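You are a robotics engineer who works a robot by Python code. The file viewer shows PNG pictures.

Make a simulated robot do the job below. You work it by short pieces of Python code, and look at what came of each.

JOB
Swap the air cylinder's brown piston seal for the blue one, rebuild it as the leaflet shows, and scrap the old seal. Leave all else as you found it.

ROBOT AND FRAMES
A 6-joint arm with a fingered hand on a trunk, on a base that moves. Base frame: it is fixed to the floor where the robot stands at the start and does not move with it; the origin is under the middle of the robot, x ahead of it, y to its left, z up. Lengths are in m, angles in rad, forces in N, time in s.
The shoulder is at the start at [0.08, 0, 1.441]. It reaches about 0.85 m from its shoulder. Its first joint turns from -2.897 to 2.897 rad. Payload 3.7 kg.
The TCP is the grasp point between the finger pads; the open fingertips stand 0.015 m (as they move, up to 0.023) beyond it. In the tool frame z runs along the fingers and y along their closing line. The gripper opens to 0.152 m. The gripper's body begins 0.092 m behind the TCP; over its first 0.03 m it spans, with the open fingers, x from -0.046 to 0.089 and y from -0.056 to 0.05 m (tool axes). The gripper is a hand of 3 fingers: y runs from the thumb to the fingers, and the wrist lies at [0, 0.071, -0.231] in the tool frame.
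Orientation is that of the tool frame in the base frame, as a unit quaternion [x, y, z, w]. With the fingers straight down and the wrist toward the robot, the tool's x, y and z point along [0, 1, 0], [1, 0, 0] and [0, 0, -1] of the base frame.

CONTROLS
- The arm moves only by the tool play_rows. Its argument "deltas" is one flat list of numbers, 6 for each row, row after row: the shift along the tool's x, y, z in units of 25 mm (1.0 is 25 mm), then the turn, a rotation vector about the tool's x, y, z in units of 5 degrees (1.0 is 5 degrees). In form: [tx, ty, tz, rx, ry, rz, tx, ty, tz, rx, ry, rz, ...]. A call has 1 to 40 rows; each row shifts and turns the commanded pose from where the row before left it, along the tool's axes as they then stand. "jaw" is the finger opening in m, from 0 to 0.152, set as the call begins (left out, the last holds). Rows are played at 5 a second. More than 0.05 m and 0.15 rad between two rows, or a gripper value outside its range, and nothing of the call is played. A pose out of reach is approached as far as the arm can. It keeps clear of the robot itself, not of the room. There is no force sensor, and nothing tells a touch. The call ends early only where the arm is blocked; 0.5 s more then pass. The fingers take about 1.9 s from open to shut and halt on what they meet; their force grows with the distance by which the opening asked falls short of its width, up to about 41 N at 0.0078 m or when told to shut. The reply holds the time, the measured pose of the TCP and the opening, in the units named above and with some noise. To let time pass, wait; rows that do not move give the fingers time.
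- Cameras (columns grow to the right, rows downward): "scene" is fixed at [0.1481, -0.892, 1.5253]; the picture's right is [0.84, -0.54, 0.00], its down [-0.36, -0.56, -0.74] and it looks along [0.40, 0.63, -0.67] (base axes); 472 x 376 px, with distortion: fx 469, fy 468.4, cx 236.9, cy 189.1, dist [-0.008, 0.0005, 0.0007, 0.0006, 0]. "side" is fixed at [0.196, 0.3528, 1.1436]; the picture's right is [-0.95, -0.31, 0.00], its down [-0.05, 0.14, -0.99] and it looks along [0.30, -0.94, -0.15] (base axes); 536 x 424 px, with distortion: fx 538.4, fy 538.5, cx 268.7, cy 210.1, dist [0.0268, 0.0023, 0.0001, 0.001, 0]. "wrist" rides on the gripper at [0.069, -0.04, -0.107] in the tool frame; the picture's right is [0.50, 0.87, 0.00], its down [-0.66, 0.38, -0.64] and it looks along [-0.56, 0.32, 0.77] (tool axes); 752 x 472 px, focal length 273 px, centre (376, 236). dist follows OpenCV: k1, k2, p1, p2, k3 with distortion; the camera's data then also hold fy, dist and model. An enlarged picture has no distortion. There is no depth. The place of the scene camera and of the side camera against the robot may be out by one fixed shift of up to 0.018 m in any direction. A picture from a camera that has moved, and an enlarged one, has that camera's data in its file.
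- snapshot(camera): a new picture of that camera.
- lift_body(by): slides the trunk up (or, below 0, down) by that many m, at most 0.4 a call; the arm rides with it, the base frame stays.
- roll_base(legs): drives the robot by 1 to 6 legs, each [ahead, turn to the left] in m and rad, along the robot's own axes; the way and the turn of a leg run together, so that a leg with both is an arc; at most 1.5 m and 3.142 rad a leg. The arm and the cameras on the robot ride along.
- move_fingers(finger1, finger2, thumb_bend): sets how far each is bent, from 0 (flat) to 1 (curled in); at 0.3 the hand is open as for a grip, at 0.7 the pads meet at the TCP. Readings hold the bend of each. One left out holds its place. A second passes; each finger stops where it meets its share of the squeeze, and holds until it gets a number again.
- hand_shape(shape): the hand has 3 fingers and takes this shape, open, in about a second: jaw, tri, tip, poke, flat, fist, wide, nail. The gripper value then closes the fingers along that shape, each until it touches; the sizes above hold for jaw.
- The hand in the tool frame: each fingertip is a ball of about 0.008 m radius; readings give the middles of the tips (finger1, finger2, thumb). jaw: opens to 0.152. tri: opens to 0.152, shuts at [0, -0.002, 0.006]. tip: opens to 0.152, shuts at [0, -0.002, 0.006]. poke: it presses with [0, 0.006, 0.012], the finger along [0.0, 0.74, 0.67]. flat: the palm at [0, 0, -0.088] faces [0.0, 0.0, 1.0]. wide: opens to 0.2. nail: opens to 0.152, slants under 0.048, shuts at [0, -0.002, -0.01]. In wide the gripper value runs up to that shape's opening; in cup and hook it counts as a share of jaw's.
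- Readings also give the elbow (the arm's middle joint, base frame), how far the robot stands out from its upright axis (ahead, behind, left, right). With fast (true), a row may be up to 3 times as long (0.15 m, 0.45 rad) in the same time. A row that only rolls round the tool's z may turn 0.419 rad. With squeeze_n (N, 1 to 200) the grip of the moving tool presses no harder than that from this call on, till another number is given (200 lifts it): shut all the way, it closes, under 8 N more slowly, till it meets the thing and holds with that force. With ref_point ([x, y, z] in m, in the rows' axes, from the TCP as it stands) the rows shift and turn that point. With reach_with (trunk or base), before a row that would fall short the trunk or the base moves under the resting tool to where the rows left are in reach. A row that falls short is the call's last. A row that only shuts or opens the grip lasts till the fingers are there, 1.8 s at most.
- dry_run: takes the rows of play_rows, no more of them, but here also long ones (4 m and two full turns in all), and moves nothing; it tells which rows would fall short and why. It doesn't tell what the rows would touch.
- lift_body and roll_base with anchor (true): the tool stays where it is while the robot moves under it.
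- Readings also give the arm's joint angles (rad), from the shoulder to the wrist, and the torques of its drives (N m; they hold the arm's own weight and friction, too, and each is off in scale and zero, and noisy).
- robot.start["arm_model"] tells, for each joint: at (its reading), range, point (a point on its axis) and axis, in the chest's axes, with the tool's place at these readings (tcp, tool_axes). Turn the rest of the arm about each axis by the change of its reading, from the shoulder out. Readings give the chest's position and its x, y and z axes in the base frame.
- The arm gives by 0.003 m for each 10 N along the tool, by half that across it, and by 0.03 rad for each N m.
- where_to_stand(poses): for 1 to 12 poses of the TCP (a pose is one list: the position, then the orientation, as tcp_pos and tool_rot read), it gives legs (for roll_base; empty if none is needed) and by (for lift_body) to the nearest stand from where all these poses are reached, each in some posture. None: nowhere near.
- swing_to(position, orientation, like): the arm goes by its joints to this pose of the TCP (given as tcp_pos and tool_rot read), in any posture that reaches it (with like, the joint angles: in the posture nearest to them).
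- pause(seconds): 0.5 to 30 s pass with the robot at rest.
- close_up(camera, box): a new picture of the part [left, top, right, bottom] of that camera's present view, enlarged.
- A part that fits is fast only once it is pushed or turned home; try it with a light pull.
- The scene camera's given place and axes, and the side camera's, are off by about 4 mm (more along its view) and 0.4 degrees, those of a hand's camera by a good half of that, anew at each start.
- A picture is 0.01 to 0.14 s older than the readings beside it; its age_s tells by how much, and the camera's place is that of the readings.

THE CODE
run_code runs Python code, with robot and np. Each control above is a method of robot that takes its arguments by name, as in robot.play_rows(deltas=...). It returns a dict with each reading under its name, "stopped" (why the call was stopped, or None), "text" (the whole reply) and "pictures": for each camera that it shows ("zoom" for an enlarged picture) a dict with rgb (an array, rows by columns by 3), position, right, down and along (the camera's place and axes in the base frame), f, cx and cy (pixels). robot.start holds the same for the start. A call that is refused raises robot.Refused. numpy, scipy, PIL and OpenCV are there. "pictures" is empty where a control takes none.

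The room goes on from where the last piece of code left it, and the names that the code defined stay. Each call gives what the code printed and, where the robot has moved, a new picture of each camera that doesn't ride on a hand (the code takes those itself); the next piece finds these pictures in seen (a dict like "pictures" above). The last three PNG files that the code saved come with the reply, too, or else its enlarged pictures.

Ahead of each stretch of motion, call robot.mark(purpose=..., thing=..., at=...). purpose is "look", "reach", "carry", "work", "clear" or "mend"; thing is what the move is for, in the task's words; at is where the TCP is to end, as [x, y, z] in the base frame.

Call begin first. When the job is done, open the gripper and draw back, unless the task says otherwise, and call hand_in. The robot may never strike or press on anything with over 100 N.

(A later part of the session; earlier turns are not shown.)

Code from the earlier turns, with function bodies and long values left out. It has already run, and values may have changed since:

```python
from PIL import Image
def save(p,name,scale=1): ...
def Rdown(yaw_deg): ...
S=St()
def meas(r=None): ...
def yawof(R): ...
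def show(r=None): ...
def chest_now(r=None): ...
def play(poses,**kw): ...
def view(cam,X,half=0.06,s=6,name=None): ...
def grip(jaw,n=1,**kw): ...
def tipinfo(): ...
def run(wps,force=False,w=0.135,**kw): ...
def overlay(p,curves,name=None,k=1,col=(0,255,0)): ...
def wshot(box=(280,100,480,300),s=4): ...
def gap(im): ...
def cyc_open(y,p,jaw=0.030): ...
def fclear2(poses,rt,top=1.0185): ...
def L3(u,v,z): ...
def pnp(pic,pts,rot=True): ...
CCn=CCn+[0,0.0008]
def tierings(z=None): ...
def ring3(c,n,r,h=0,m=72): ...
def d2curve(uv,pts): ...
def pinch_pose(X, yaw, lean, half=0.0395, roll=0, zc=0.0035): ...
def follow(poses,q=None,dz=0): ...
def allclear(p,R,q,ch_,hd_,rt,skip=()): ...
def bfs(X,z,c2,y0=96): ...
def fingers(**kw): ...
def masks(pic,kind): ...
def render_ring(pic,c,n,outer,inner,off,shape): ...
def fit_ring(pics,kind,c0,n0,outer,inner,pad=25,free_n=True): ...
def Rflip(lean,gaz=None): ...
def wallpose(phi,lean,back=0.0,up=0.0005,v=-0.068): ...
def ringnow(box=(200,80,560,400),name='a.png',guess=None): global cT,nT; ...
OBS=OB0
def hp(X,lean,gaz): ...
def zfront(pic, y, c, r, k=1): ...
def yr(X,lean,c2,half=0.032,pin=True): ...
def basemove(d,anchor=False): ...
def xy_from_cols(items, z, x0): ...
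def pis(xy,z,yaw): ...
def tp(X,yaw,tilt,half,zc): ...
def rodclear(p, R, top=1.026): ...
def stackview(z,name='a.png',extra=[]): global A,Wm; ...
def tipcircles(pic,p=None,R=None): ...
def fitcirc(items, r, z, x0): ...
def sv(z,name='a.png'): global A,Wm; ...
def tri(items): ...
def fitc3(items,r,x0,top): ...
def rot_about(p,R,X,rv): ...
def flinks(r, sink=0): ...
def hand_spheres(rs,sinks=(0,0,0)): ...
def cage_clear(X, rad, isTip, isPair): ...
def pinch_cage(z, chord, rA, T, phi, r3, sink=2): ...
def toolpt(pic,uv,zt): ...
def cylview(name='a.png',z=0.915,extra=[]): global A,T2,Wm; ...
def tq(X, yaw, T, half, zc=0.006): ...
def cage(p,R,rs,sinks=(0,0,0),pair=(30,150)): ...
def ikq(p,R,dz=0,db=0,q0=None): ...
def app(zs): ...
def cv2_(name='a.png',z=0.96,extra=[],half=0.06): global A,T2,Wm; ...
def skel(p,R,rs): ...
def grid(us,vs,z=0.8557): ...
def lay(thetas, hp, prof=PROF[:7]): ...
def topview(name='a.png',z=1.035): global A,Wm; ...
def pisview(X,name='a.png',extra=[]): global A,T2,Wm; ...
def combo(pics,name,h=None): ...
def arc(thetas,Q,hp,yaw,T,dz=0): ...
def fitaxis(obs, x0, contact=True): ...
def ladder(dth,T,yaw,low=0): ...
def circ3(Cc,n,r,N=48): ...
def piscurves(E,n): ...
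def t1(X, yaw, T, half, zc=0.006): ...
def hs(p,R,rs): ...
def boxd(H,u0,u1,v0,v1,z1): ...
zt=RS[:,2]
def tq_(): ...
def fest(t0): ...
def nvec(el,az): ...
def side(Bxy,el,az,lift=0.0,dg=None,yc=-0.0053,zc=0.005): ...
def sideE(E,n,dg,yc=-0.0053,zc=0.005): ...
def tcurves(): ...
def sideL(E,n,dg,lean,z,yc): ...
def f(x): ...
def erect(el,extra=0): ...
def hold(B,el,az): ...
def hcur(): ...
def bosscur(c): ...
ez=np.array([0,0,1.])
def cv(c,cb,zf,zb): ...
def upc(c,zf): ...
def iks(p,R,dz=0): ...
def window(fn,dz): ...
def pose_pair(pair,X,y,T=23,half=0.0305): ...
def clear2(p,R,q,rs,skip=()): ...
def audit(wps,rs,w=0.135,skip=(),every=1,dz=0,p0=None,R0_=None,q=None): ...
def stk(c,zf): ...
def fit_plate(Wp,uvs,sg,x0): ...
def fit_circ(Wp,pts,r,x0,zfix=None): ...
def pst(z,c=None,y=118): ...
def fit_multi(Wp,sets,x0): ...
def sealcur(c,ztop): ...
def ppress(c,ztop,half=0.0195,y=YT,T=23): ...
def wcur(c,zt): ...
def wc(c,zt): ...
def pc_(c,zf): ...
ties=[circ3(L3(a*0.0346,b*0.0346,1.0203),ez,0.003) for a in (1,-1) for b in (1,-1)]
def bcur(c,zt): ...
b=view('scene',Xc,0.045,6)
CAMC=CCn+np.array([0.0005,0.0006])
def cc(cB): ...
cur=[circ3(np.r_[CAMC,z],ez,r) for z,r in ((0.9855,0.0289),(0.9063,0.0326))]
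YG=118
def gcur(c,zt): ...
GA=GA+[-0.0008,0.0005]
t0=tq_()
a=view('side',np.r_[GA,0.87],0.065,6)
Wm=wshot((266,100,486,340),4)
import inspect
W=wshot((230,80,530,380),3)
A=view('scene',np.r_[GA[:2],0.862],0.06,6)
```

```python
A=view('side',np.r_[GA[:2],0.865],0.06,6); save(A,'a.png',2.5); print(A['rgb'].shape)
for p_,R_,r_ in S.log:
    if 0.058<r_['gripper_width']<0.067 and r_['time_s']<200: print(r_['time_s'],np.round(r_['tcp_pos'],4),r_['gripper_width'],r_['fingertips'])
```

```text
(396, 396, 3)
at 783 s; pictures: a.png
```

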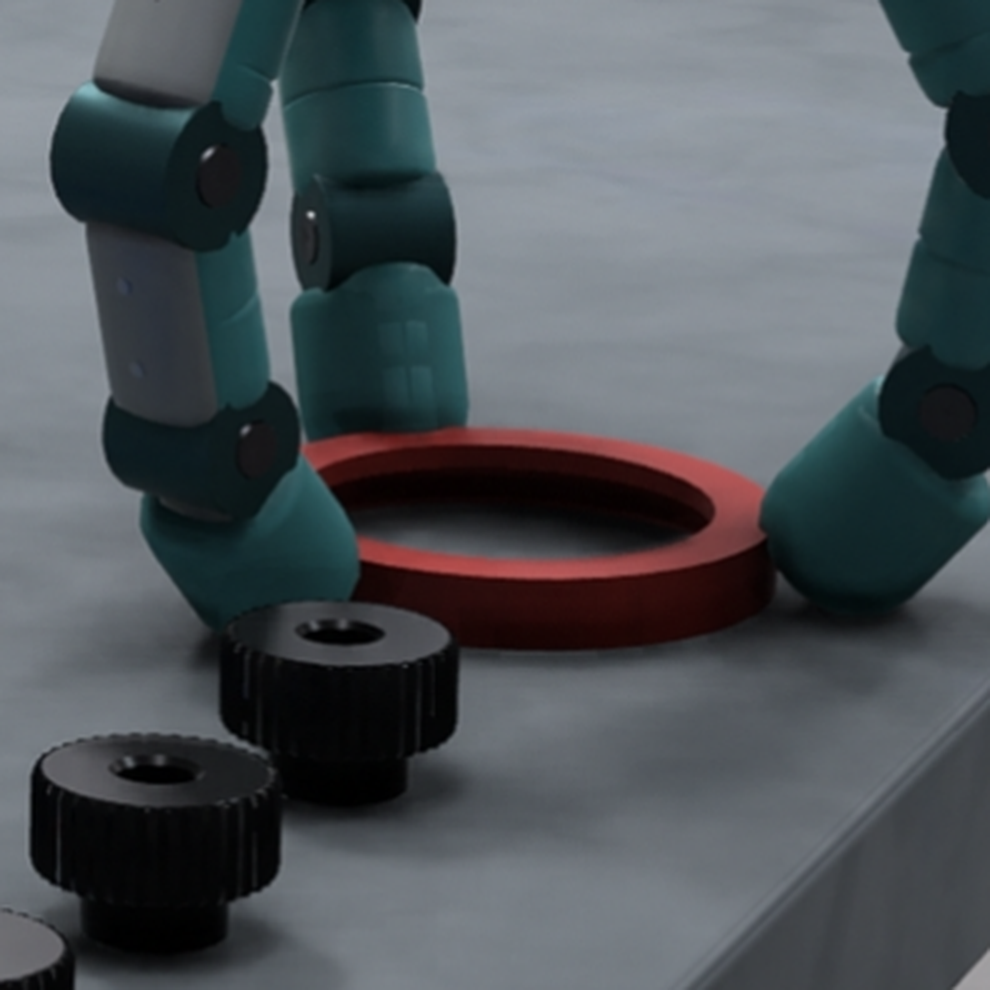

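```python
robot.mark(purpose='carry',thing='upper red gasket',at=[0.4972,-0.4551,0.989])
p0=S.p.copy()
play([(p0+[0,0,d],S.R) for d in (0.002,0.005,0.009,0.014)]); show(); print(S.r['fingertips'])
A=view('side',np.r_[GA[:2],0.87],0.06,6); W=wshot((230,80,530,380),3); 
combo([Image.fromarray(A['rgb']).resize((900,900),Image.LANCZOS),W],'a.png')
```

```text
t 784.1 tcp [ 0.337  -0.6055  0.8787] yaw 118.4 err mm [ 1.8 -1.9 -2.1] deg [ 0.31 -0.28  0.35] w 0.0604 bend [0.53, 0.54, 0.55] chest z 1.4758 stop None
[[0.0348, 0.0203, 0.0061], [-0.0334, 0.0195, 0.0057], [0.0005, -0.0379, 0.0055]]
at 784 s; pictures: scene, side, a.png
```

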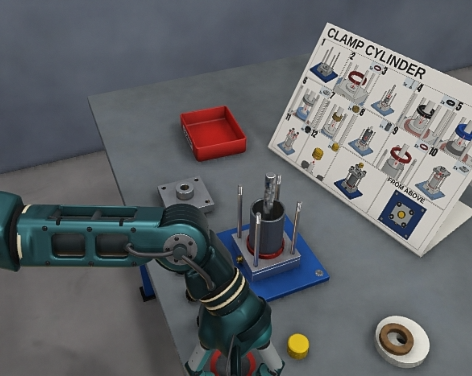

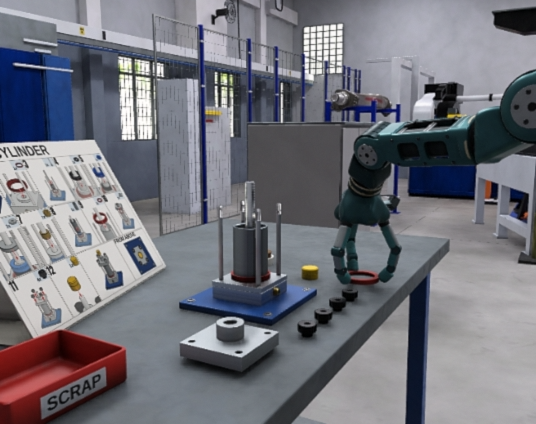

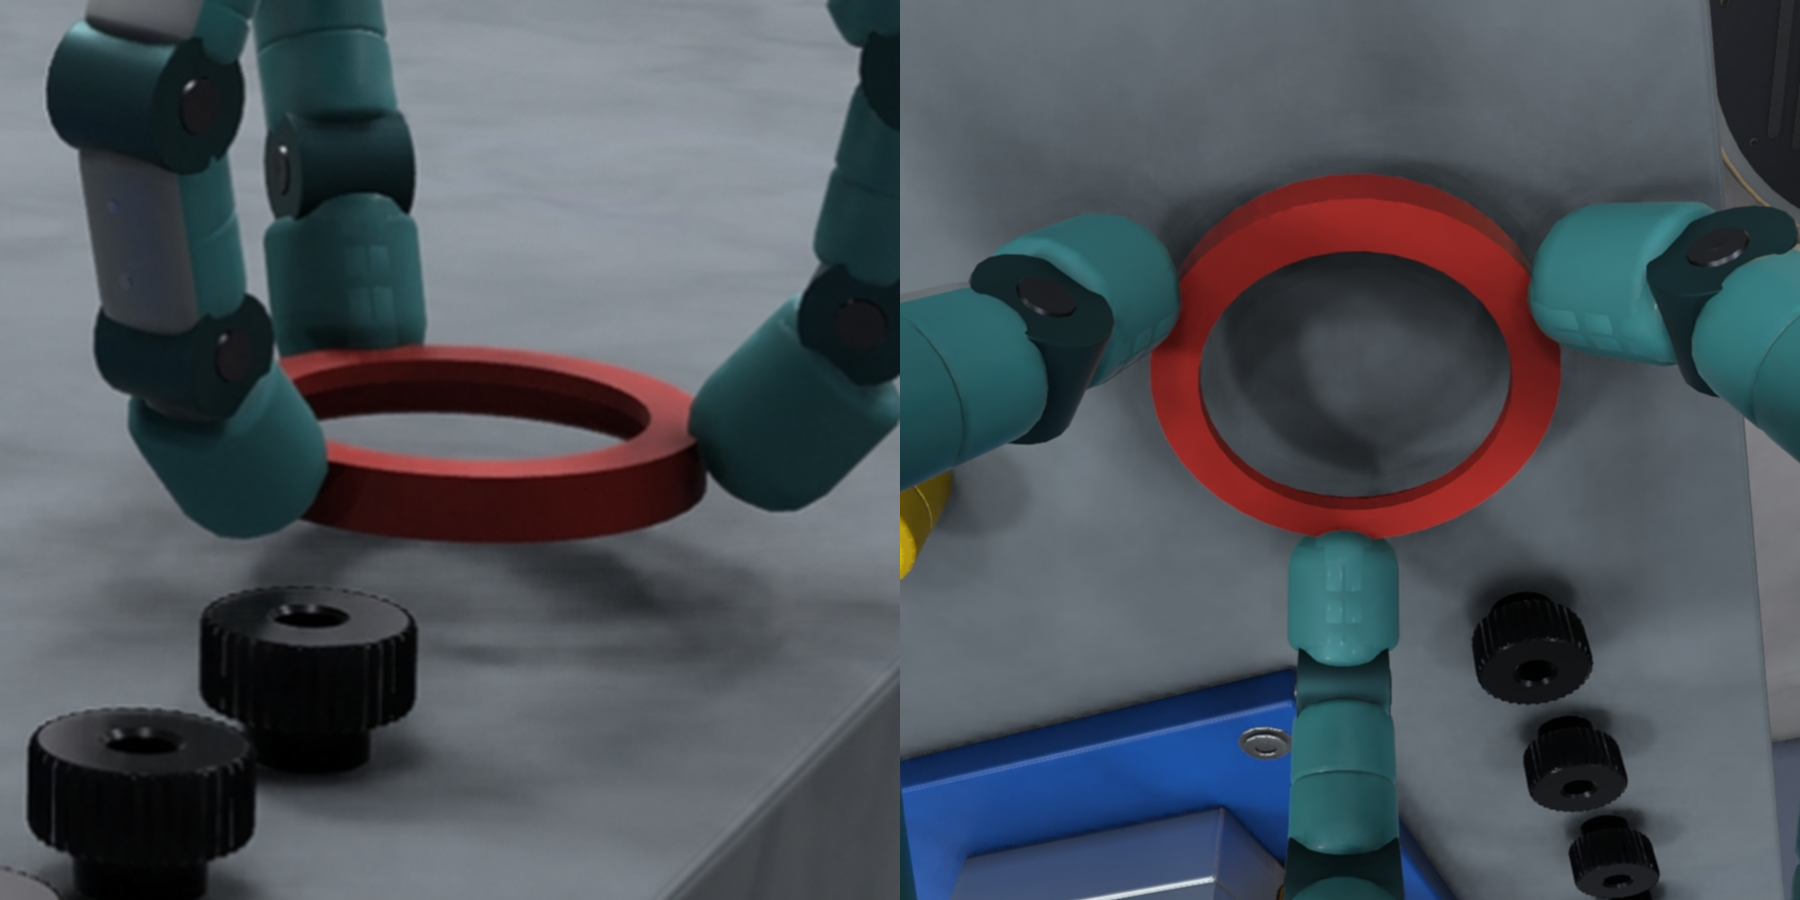

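```python
ch,hd=chest_now()
Wg0=wshot((230,80,530,380),3)
Gc=np.array([0.4972,-0.4551])
wps=[(np.r_[0.352,-0.597,0.93],Rdown(120),0.03,0.014),(np.r_[0.41,-0.545,1.092],Rdown(132),0.05,0.02),(np.r_[Gc,1.092],Rdown(139.3),0.025,0.016),(np.r_[Gc,1.045],Rdown(139.3),0,0.01)]
print(OBS); Q=audit(wps,[0.039]*3,skip=('gasket',))
```

```text
{'cap': (array([ 0.4371, -0.6283]), 0.016, 0.879), 'white': (array([ 0.577 , -0.7063]), 0.04, 0.8715), 'plate': (array([ 0.4508, -0.252 ]), 0.061, 0.9), 'seal': (array([ 0.484, -0.019]), 0.025, 0.868), 'bin': (array([ 0.612, -0.088]), 0.085, 0.897), 'cyl': (array([ 0.49664, -0.45873]), 0.066, 1.021), 'blue': (array([ 0.49664, -0.45873]), 0.1, 0.868), 'nut1': (array([ 0.33865703, -0.52039798]), 0.013, 0.874), 'nut2': (array([ 0.34946064, -0.46137865]), 0.013, 0.874), 'nut3': (array([ 0.36026425, -0.40235931]), 0.013, 0.874), 'nut4': (array([ 0.37106786, -0.34333998]), 0.013, 0.874), 'gasket': (array([ 0.33598907, -0.60407894]), 0.033, 0.866), 'stack': (array([ 0.56473841, -0.70459309]), 0.0245, 0.884), 'rod': (array([ 0.49664, -0.45873]), 0.008, 1.058)}
24 rows tabl22 tabl35 tabl49 tabl65 cyl73 cyl65 cyl57 cyl53 cyl55 cyl61 cyl65 cyl65 cyl62 cyl59 cyl57 rod50 rod38 rod26 rod19 rod12 rod1 rod-9 rod-14 rod-14
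q range [-0.19  0.31  0.    1.24 -0.43 -1.54 -2.72] [ 0.19  0.66  0.    1.65 -0.32 -0.98 -2.44] max step 0.05
at 784 s; pictures: 2134_zoom.png, 2135_zoom.png, 2136_zoom.png
```

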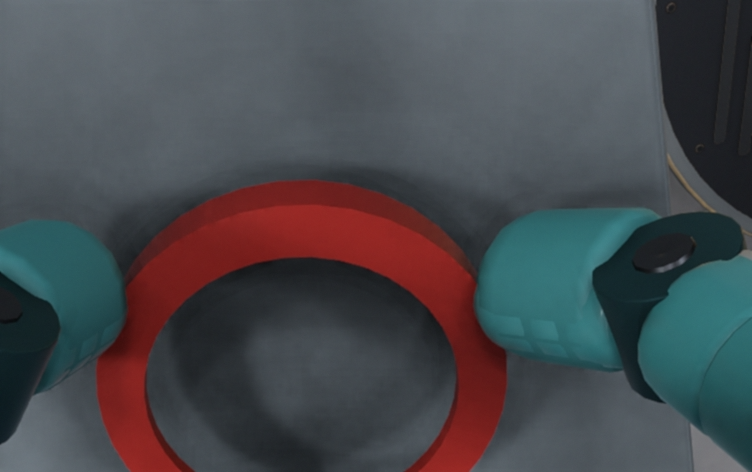

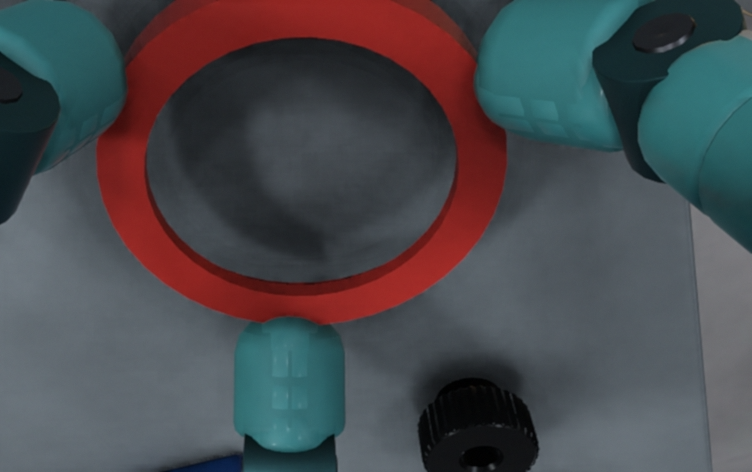

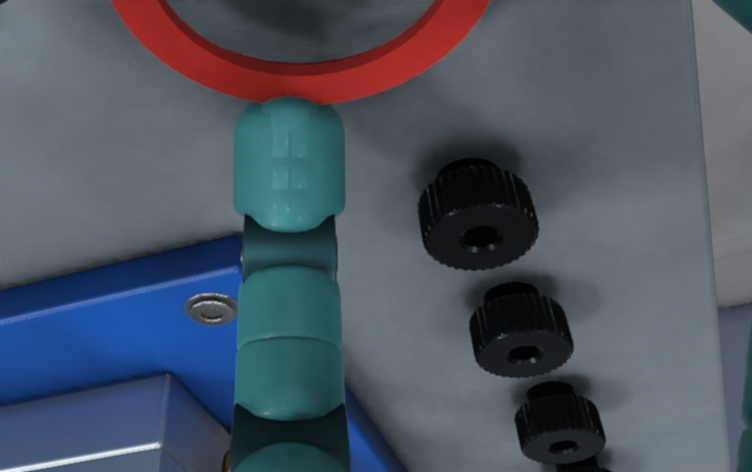

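```python
wps[-1]=(np.r_[Gc,1.035],Rdown(139.3),0,0.01)
run(wps); print(S.r['fingertips'])
W=wshot((230,80,530,380),3); A=view('side',np.r_[CAMC,1.01],0.07,6); B=view('scene',np.r_[CAMC,1.01],0.07,6); combo([W,A,B],'a.png')
```

```text
t 789.6 tcp [ 0.4968 -0.4565  1.0336] yaw 139.3 err mm [-0.4 -1.4 -1.4] deg [ 0.2  -0.16 -0.01] w 0.0599 bend [0.53, 0.54, 0.55] chest z 1.4758 stop None
[[0.0348, 0.0203, 0.0061], [-0.0334, 0.0195, 0.0057], [0.0003, -0.0373, 0.0061]]
at 790 s; pictures: scene, side, a.png
```

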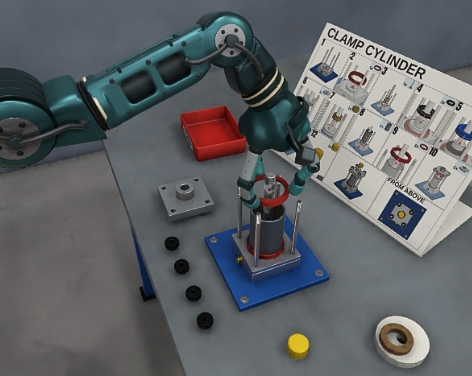

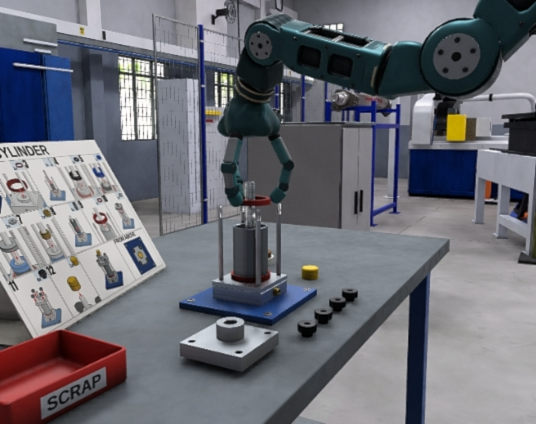

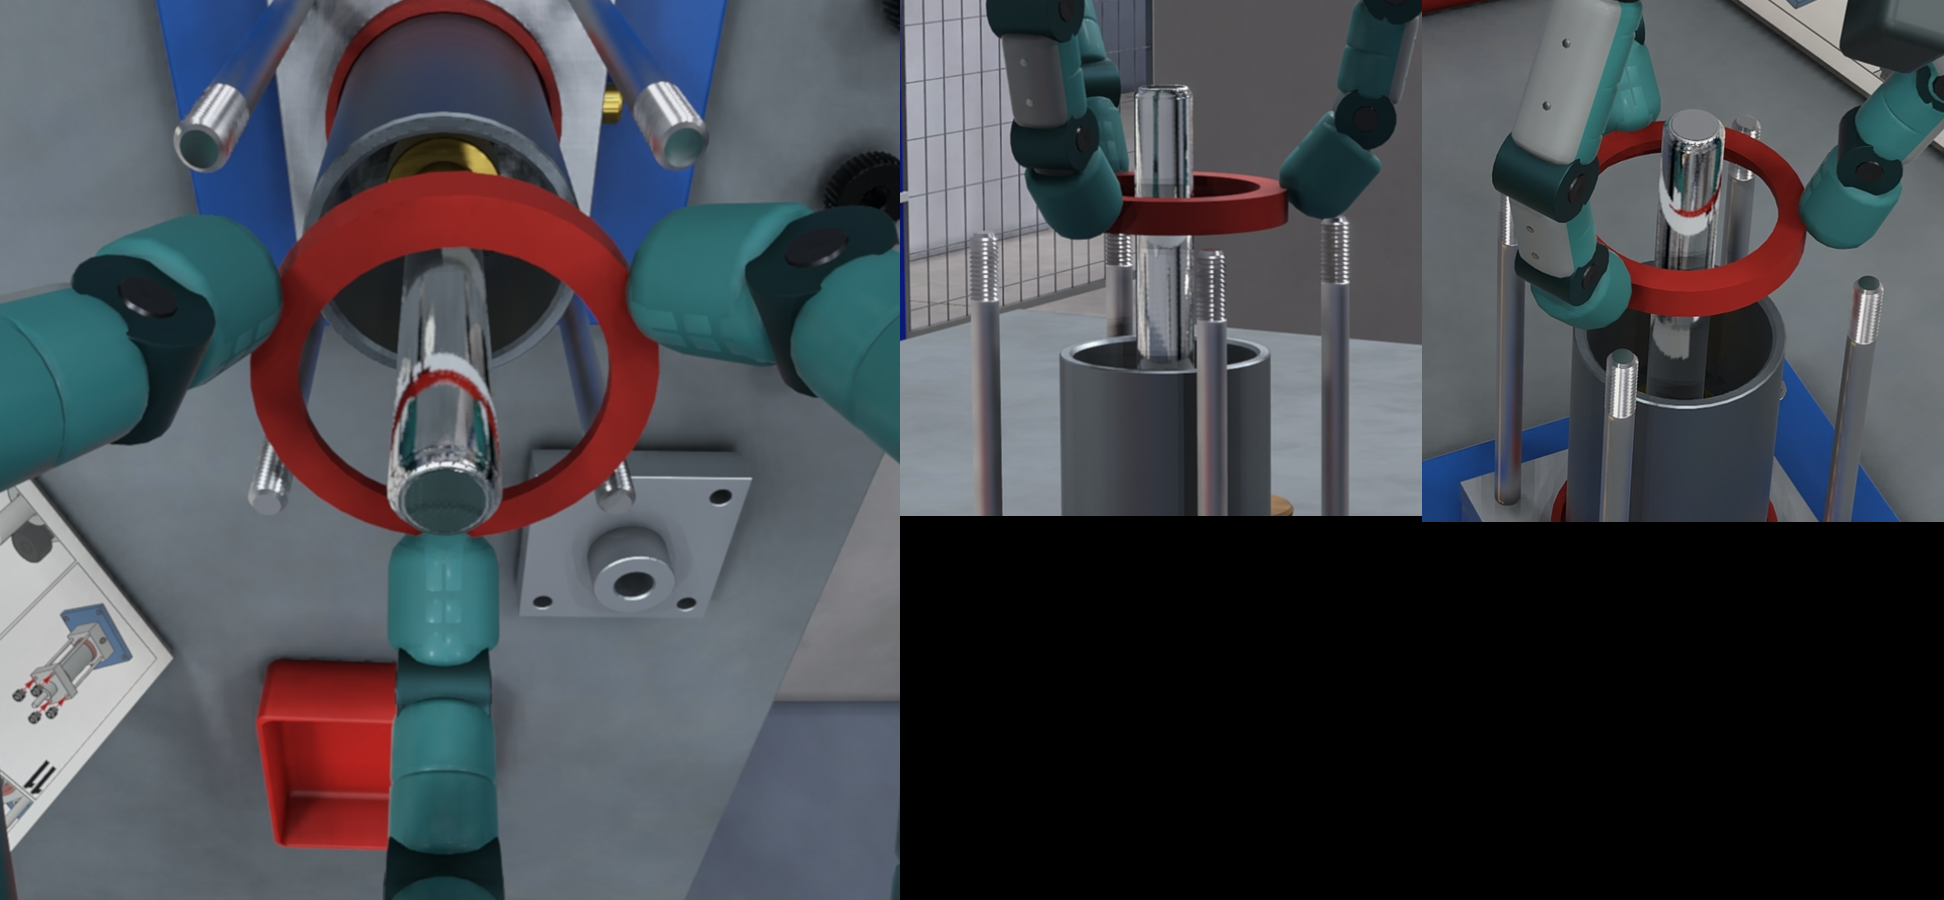

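```python
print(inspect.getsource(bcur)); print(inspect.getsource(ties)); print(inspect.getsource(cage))
zt=1.0325
cur=gcur(CAMC,zt)+[circ3(np.r_[CAMC,0.9855],ez,0.0285)]
a=overlay(A,cur,k=2); b=overlay(B,cur,k=2); combo([a,b],'a.png')
```

```text
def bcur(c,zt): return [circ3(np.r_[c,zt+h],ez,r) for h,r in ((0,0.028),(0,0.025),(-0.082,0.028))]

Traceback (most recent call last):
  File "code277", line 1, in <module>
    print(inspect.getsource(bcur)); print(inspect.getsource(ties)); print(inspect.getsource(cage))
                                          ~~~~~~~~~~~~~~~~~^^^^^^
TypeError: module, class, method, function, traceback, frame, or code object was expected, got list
at 790 s; pictures: none, as the robot has not moved
```

```python
zt=1.0325
cur=gcur(CAMC,zt)+[circ3(np.r_[CAMC,0.9855],ez,0.028)]
a=overlay(A,cur,k=2); b=overlay(B,cur,k=2); combo([a,b],'a.png')
```

```text
at 790 s; pictures: a.png
```

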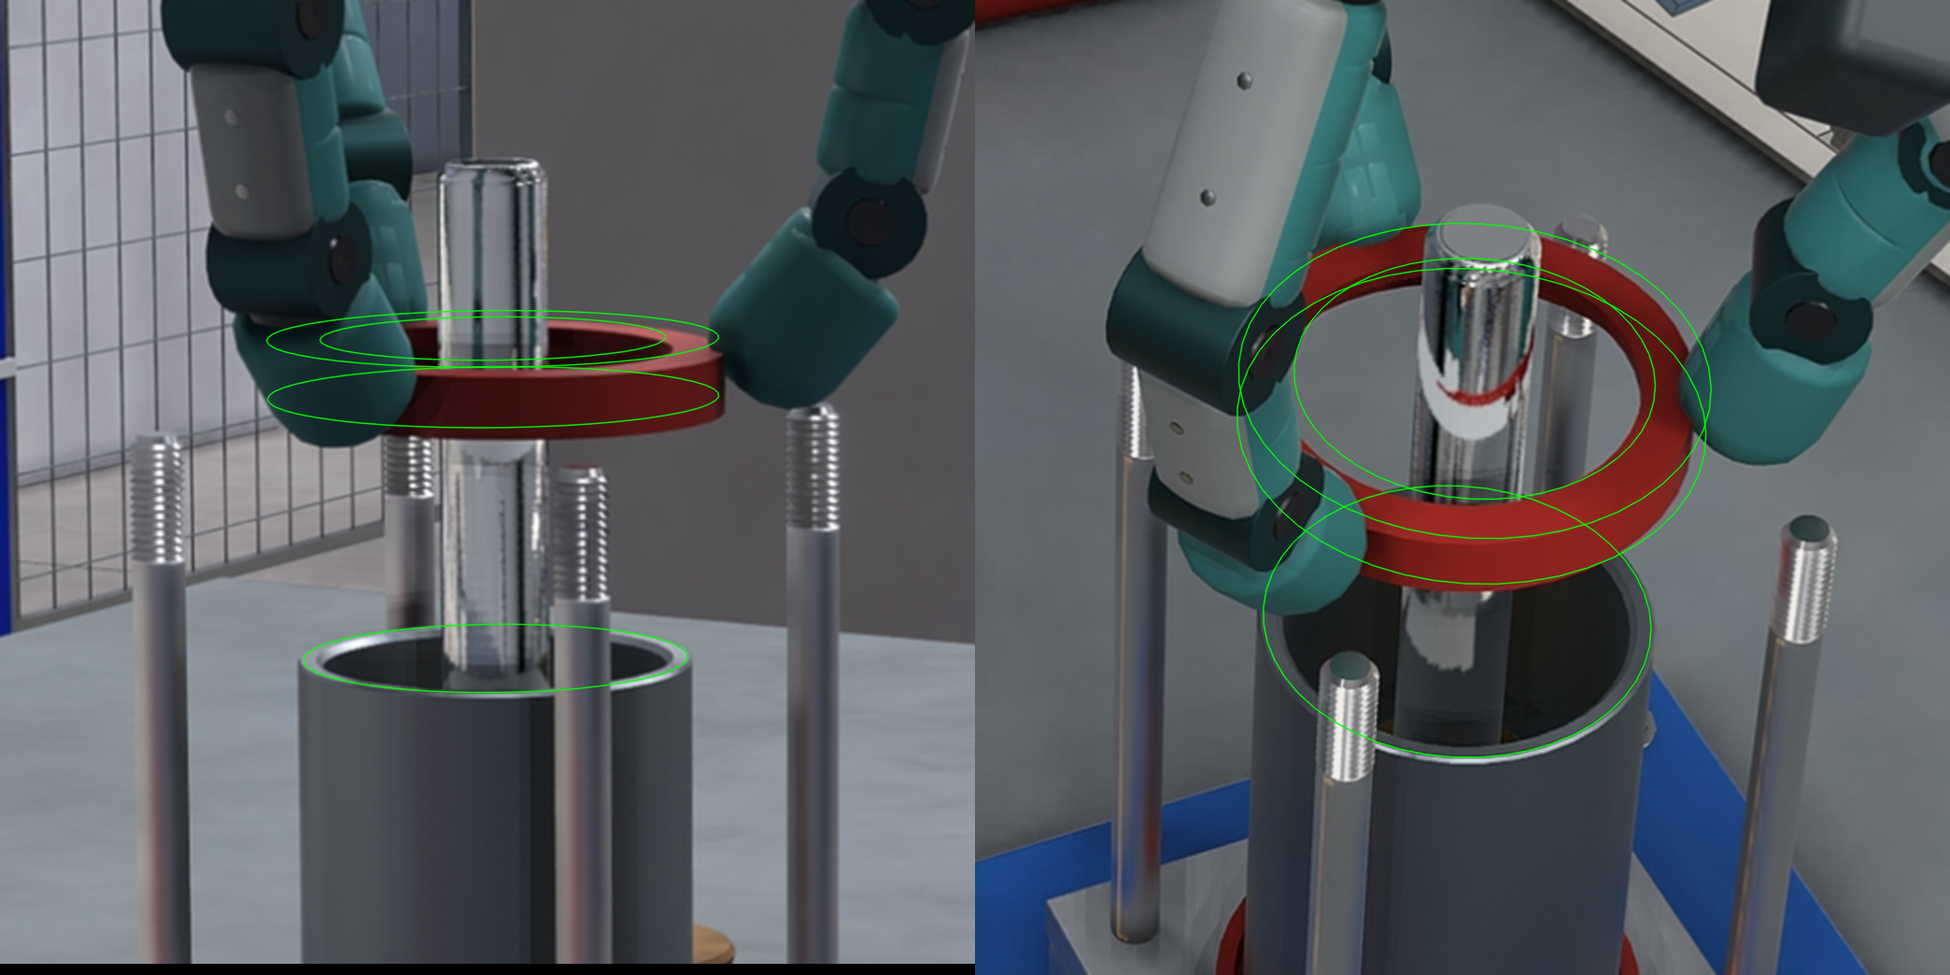

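```python
print(cage(np.r_[CCn+[0.0015,0.0008],0.995],Rdown(139.3),[40.3,38.7,37.3]))
print(cage(np.r_[CCn+[0.0015,0.0008],0.995],Rdown(138.3),[40.3,38.7,37.3]))
print(cage(np.r_[CCn+[0.0015,0.0],0.995],Rdown(137.3),[40.3,38.7,37.3]))
```

```text
{'tie': 0.0, 'rod': 21.7, 'block': 82.1, 'gask': 73.8, 'plate': 113.8, 'table': 124.1, 'stack': 42.2}
{'tie': -0.0, 'rod': 21.7, 'block': 82.1, 'gask': 73.8, 'plate': 113.8, 'table': 124.1, 'stack': 42.2}
{'tie': -1.4, 'rod': 22.2, 'block': 82.1, 'gask': 73.8, 'plate': 113.8, 'table': 124.1, 'stack': 42.4}
at 790 s; pictures: none, as the robot has not moved
```

```python
G2=Gc+[0.0009,-0.0005]
run([(np.r_[G2,1.001],Rdown(138.9),0,0.007)]); print(S.r['fingertips'])
W=wshot((230,80,530,380),3); A=view('side',np.r_[CAMC,0.995],0.055,6); B=view('scene',np.r_[CAMC,0.995],0.055,6)
zt=meas()[0][2]-0.0026-0.0005
cur=gcur(CAMC,zt)+[circ3(np.r_[CAMC,0.9855],ez,0.0285)]
a=overlay(A,cur,k=2); b=overlay(B,cur,k=2); combo([a,b],'a.png'); save(W,'b.png')
```

```text
t 791.0 tcp [ 0.4978 -0.4566  1.0008] yaw 138.9 err mm [-0.3 -1.  -0.2] deg [ 0.15 -0.06  0.03] w 0.0596 bend [0.53, 0.54, 0.55] chest z 1.4758 stop None
[[0.0348, 0.0203, 0.0061], [-0.0334, 0.0195, 0.0057], [0.0003, -0.0373, 0.0061]]
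at 791 s; pictures: scene, side, a.png, b.png
```

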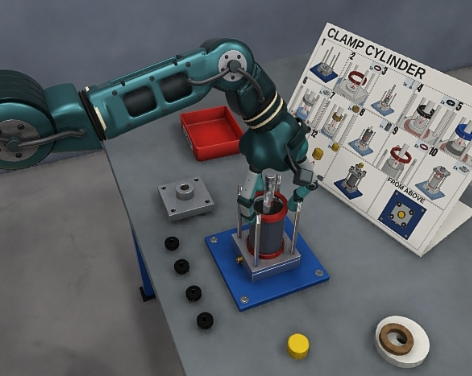

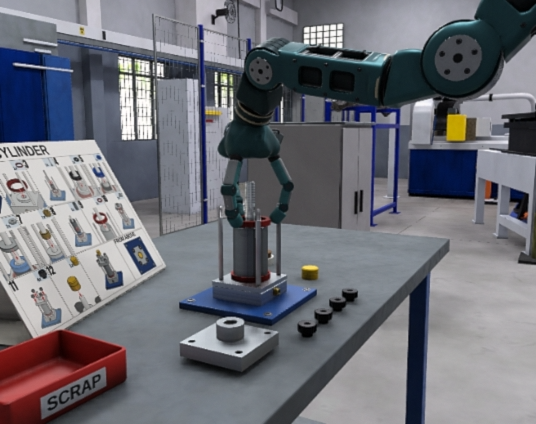

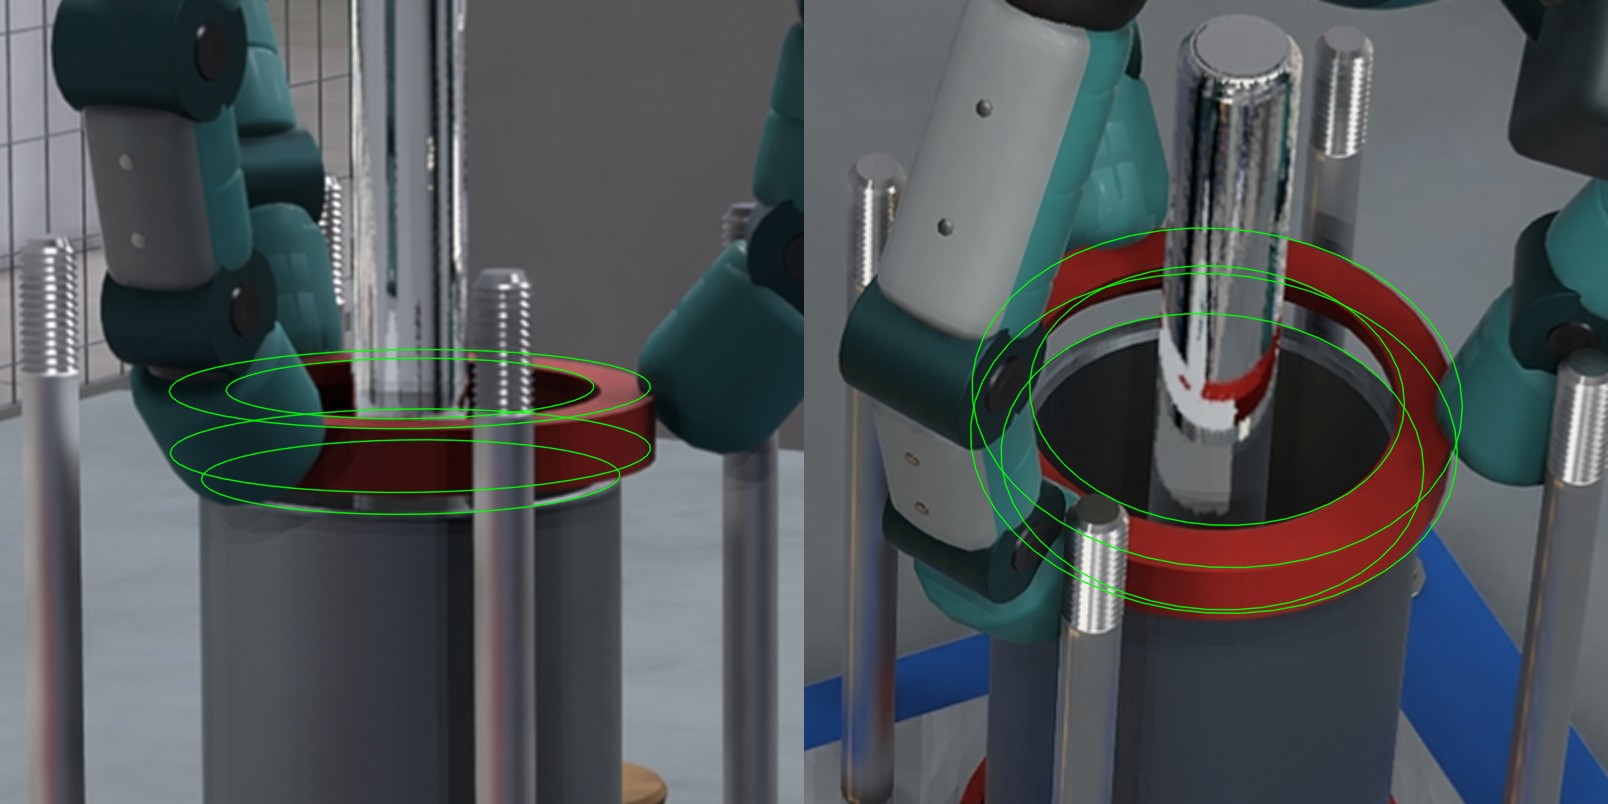

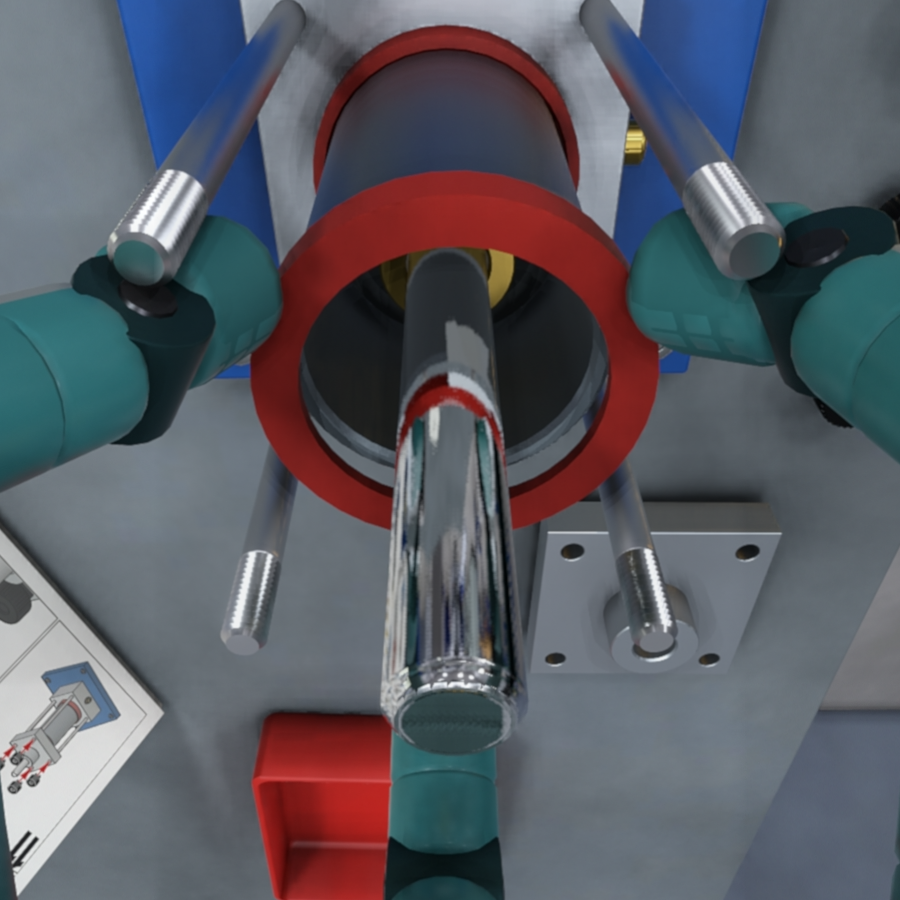

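```python
G3=G2+[0.0006,-0.0002]
play([(np.r_[G3,z],S.R) for z in (0.9995,0.997,0.9945,0.9925,0.991)]); show(); print(S.r['fingertips'])
W=wshot((230,80,530,380),3); A=view('side',np.r_[CAMC,0.995],0.055,6); B=view('scene',np.r_[CAMC,0.995],0.055,6)
cur=gcur(CAMC,0.9885-0.0005)
a=overlay(A,cur,k=2); b=overlay(B,cur,k=2); combo([a,b],'a.png'); save(W,'b.png')
```

```text
t 792.3 tcp [ 0.4998 -0.4574  0.9912] yaw 138.9 err mm [ 1.1 -1.6  0.2] deg [0.1  0.05 0.03] w 0.0596 bend [0.53, 0.54, 0.55] chest z 1.4758 stop None
[[0.0348, 0.0203, 0.0061], [-0.0334, 0.0195, 0.0057], [0.0003, -0.0373, 0.0061]]
at 792 s; pictures: scene, side, a.png, b.png
```

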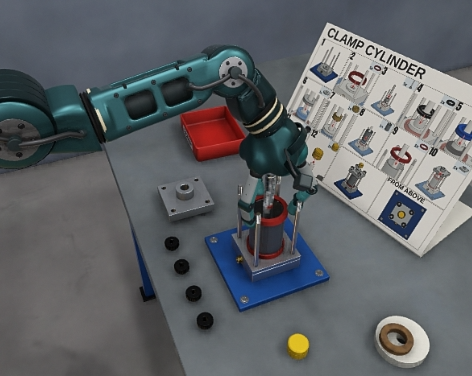

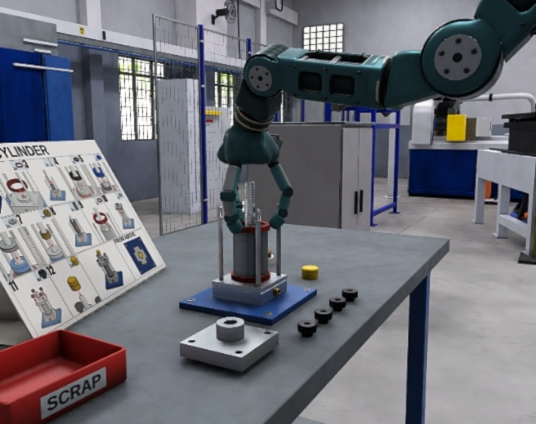

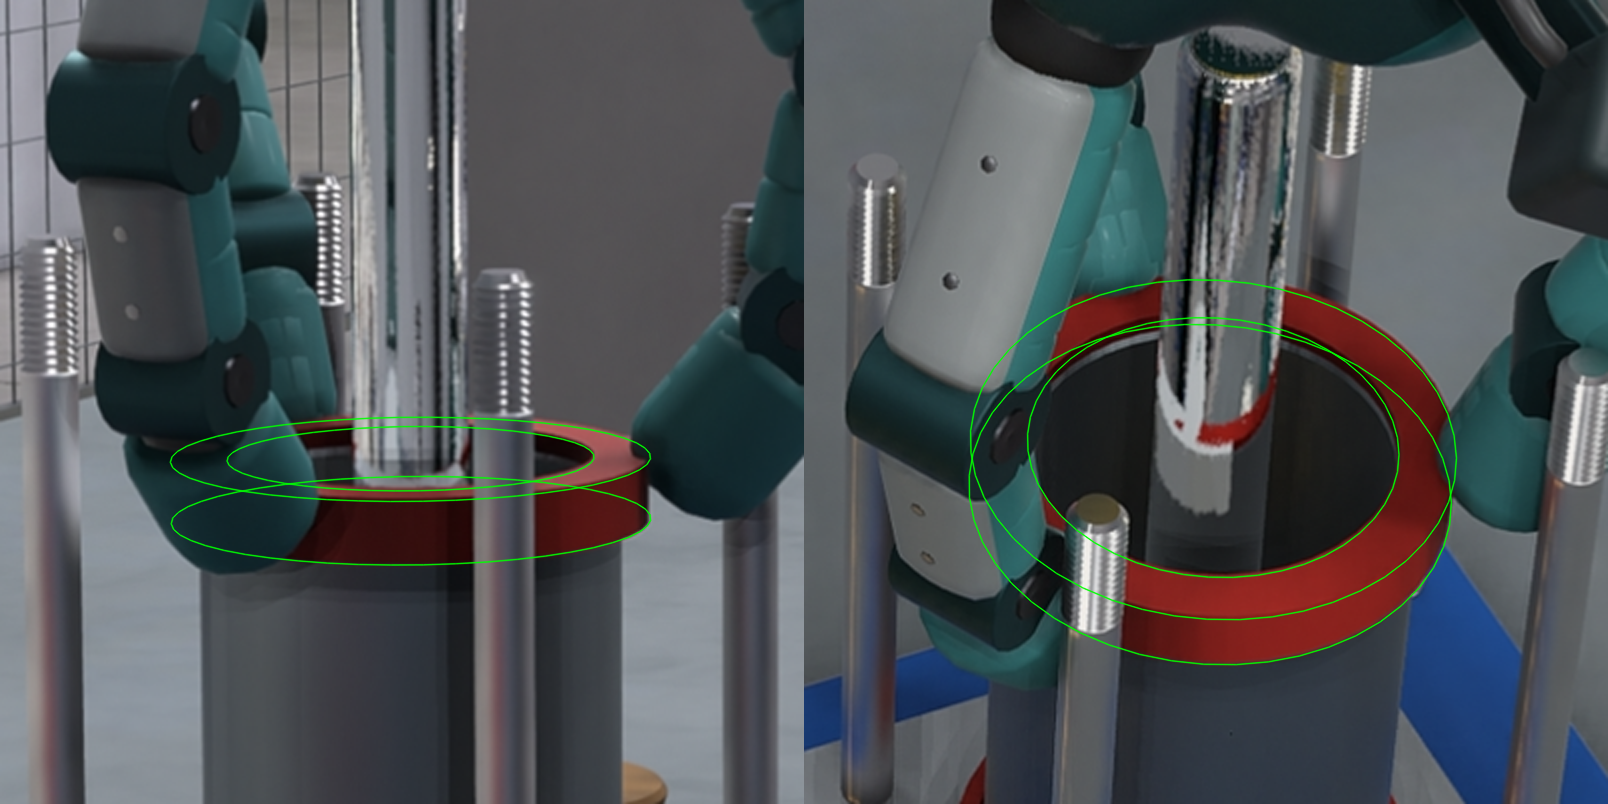

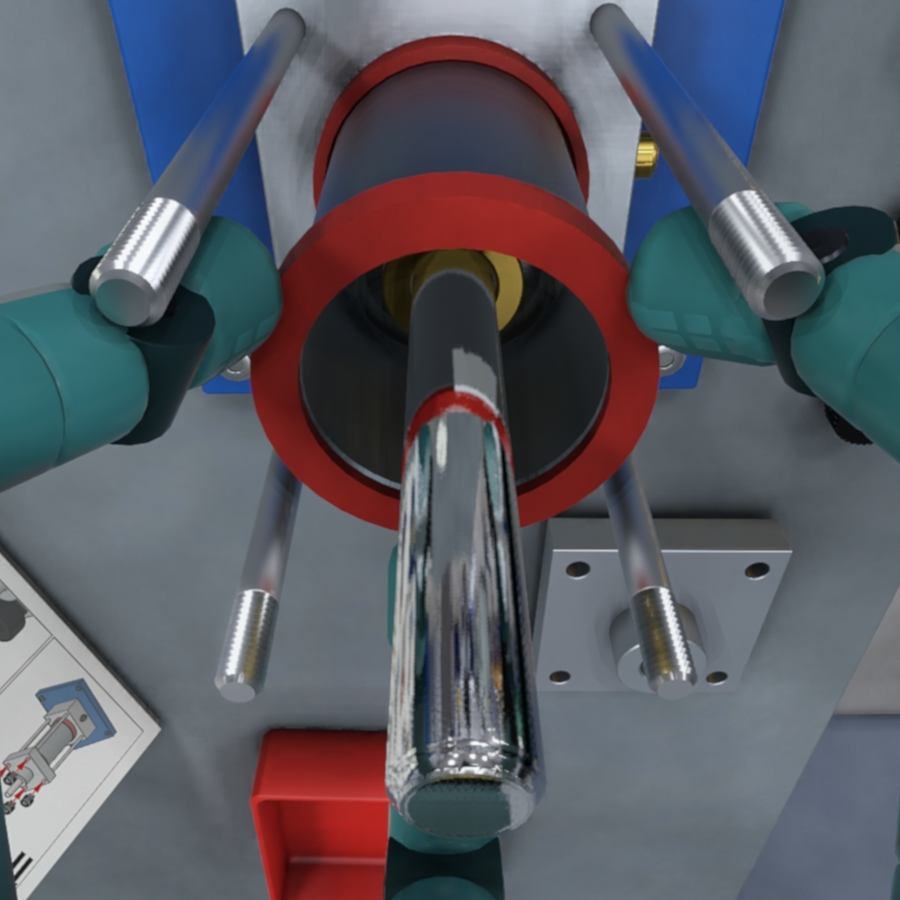

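```python
robot.mark(purpose='work',thing='upper red gasket',at=[G3[0],G3[1],0.9875])
t0=tq_()
play([(np.r_[G3+[-0.0002,0.0003],z],S.R) for z in (0.9895,0.988,0.987)]); show(); print(S.r['fingertips'],fest(t0).round(1))
W=wshot((230,80,530,380),3); A=view('side',np.r_[CAMC,0.995],0.055,6); B=view('scene',np.r_[CAMC,0.995],0.055,6)
a=overlay(A,cur,k=2); b=overlay(B,cur,k=2); combo([a,b],'a.png'); save(W,'b.png')
```

```text
t 793.0 tcp [ 0.4991 -0.4569  0.9897] yaw 138.8 err mm [ 0.6 -1.4  2.7] deg [-0.11 -0.3  -0.13] w 0.0598 bend [0.53, 0.54, 0.55] chest z 1.4759 stop None
[[0.0348, 0.0203, 0.0061], [-0.0334, 0.0195, 0.0057], [0.0003, -0.0373, 0.0061]] [-9.   2.8  2.4]
at 793 s; pictures: scene, side, a.png, b.png
```

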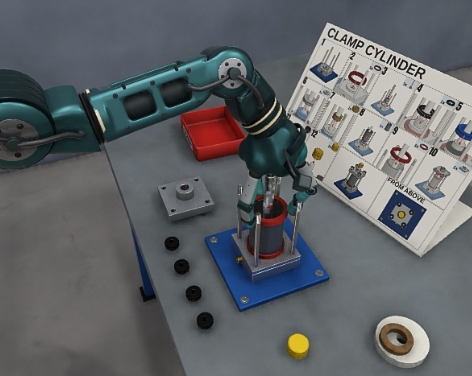

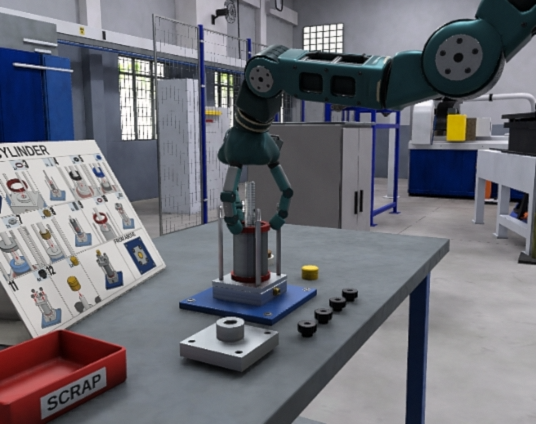

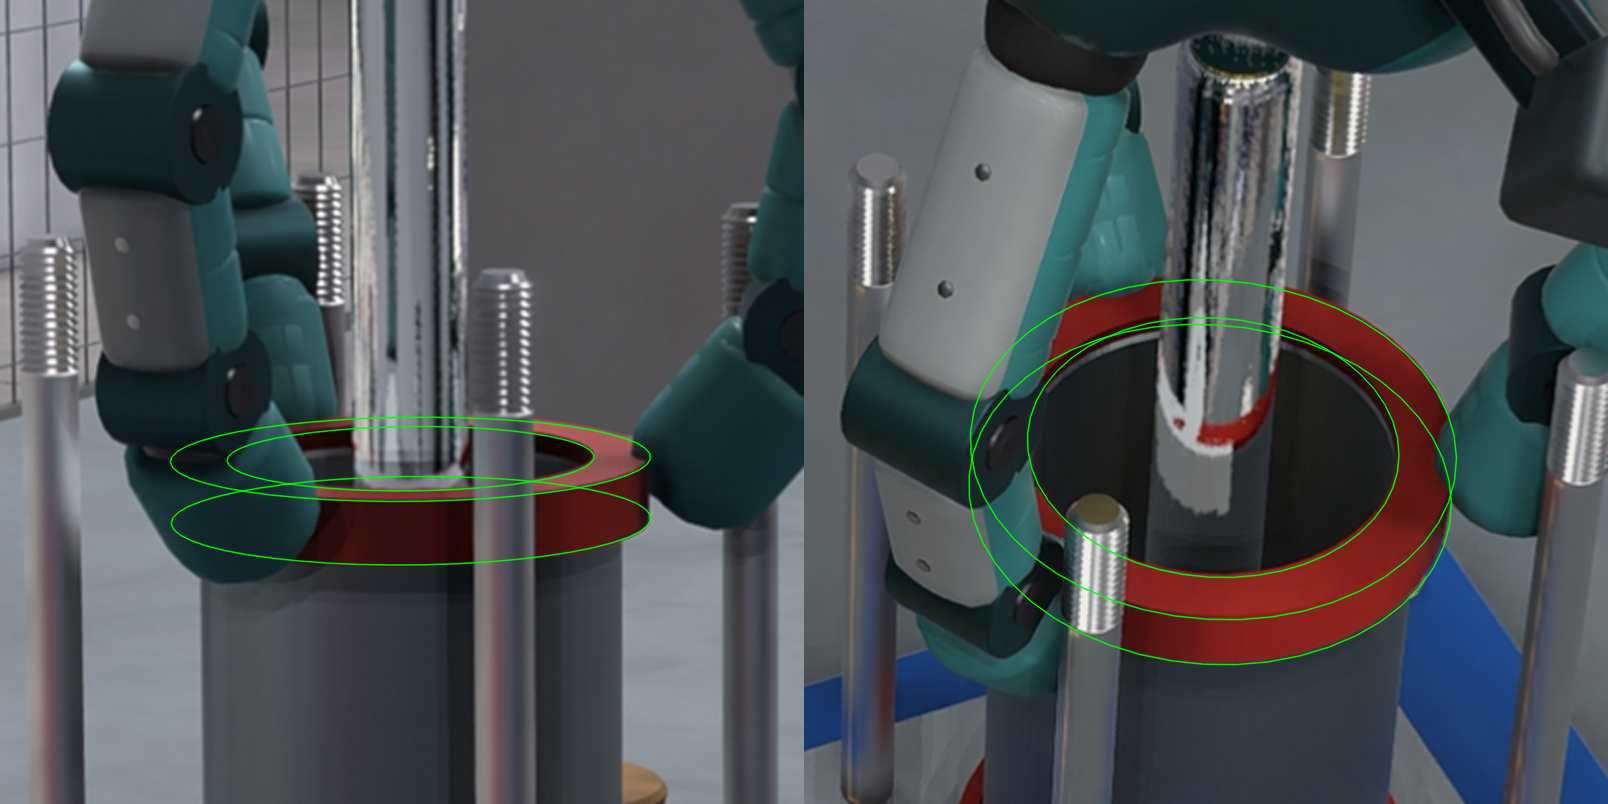

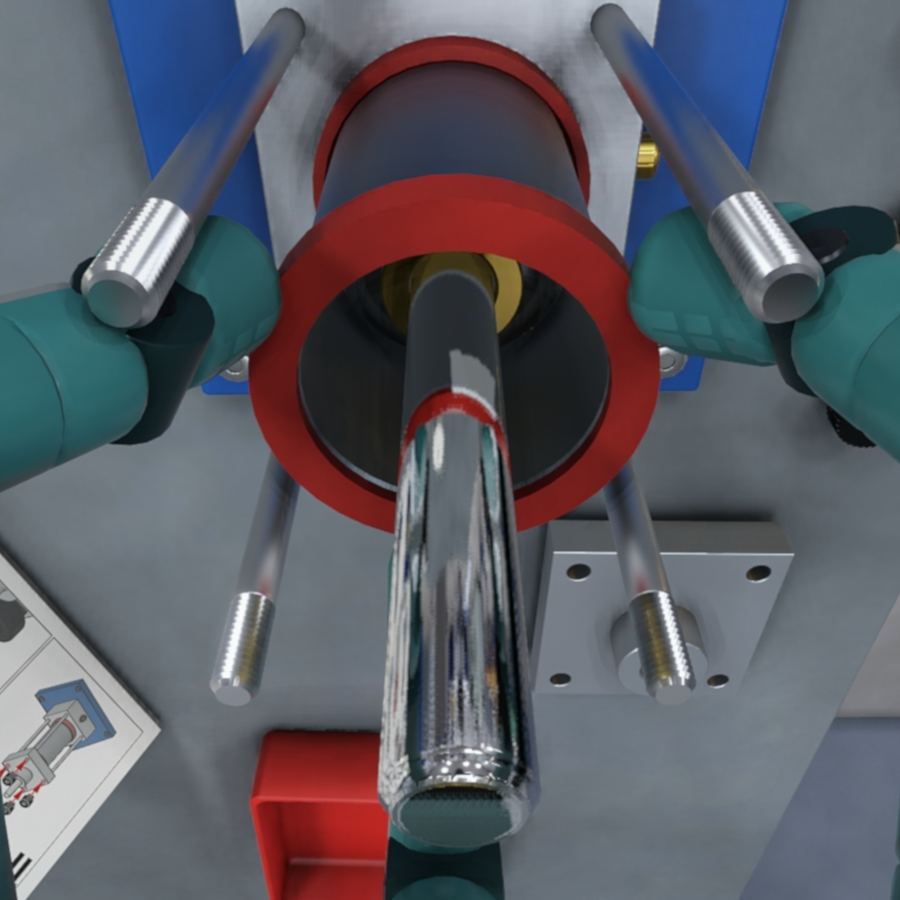

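```python
PB=np.array([0.4508,-0.252])
R1=Rdown(138.9)
wps=[(np.r_[G3+[-0.001,0.0008],1.092],R1,0.03,0.025),(np.r_[0.458,-0.28,1.06],Rdown(138.5),0.07,0.04),(np.r_[PB,0.93],Rdown(138.3),0,0.03)]
Q=audit(wps,[0.044]*3,skip=('gasket','rod','cyl'))
Q=audit(wps,[0.044]*3,skip=('gasket',))
for p_,R_,r_ in S.log:
    if np.linalg.norm(p_[:2]-PB)<0.01 and p_[2]<0.94 and abs(R_[2,2]+1)<1e-3: print(r_['time_s'],p_.round(4),round(yawof(R_),1),np.round(r_['tcp_pos'],4),r_['gripper_width'])
```

```text
13 rows blue125 blue149 blue173 blue198 plat199 plat176 plat158 plat142 plat119 plat91 plat63 plat34 plat15
q range [-0.63  0.51  0.    1.03 -0.63 -1.55 -2.6 ] [-0.19  0.67  0.    1.47 -0.37 -1.19 -1.99] max step 0.11
13 rows cyl-28 rod-14 rod-14 rod8 rod31 cyl44 cyl60 cyl79 cyl85 cyl88 plat63 plat34 plat15
q range [-0.63  0.51  0.    1.03 -0.63 -1.55 -2.6 ] [-0.19  0.67  0.    1.47 -0.37 -1.19 -1.99] max step 0.11
450.7 [ 0.449  -0.2509  0.8955] 139.7 [ 0.4484 -0.2483  0.8952] 0.0329
451.4 [ 0.449  -0.2509  0.8935] 139.7 [ 0.4482 -0.2469  0.894 ] 0.0326
at 793 s; pictures: none, as the robot has not moved
```

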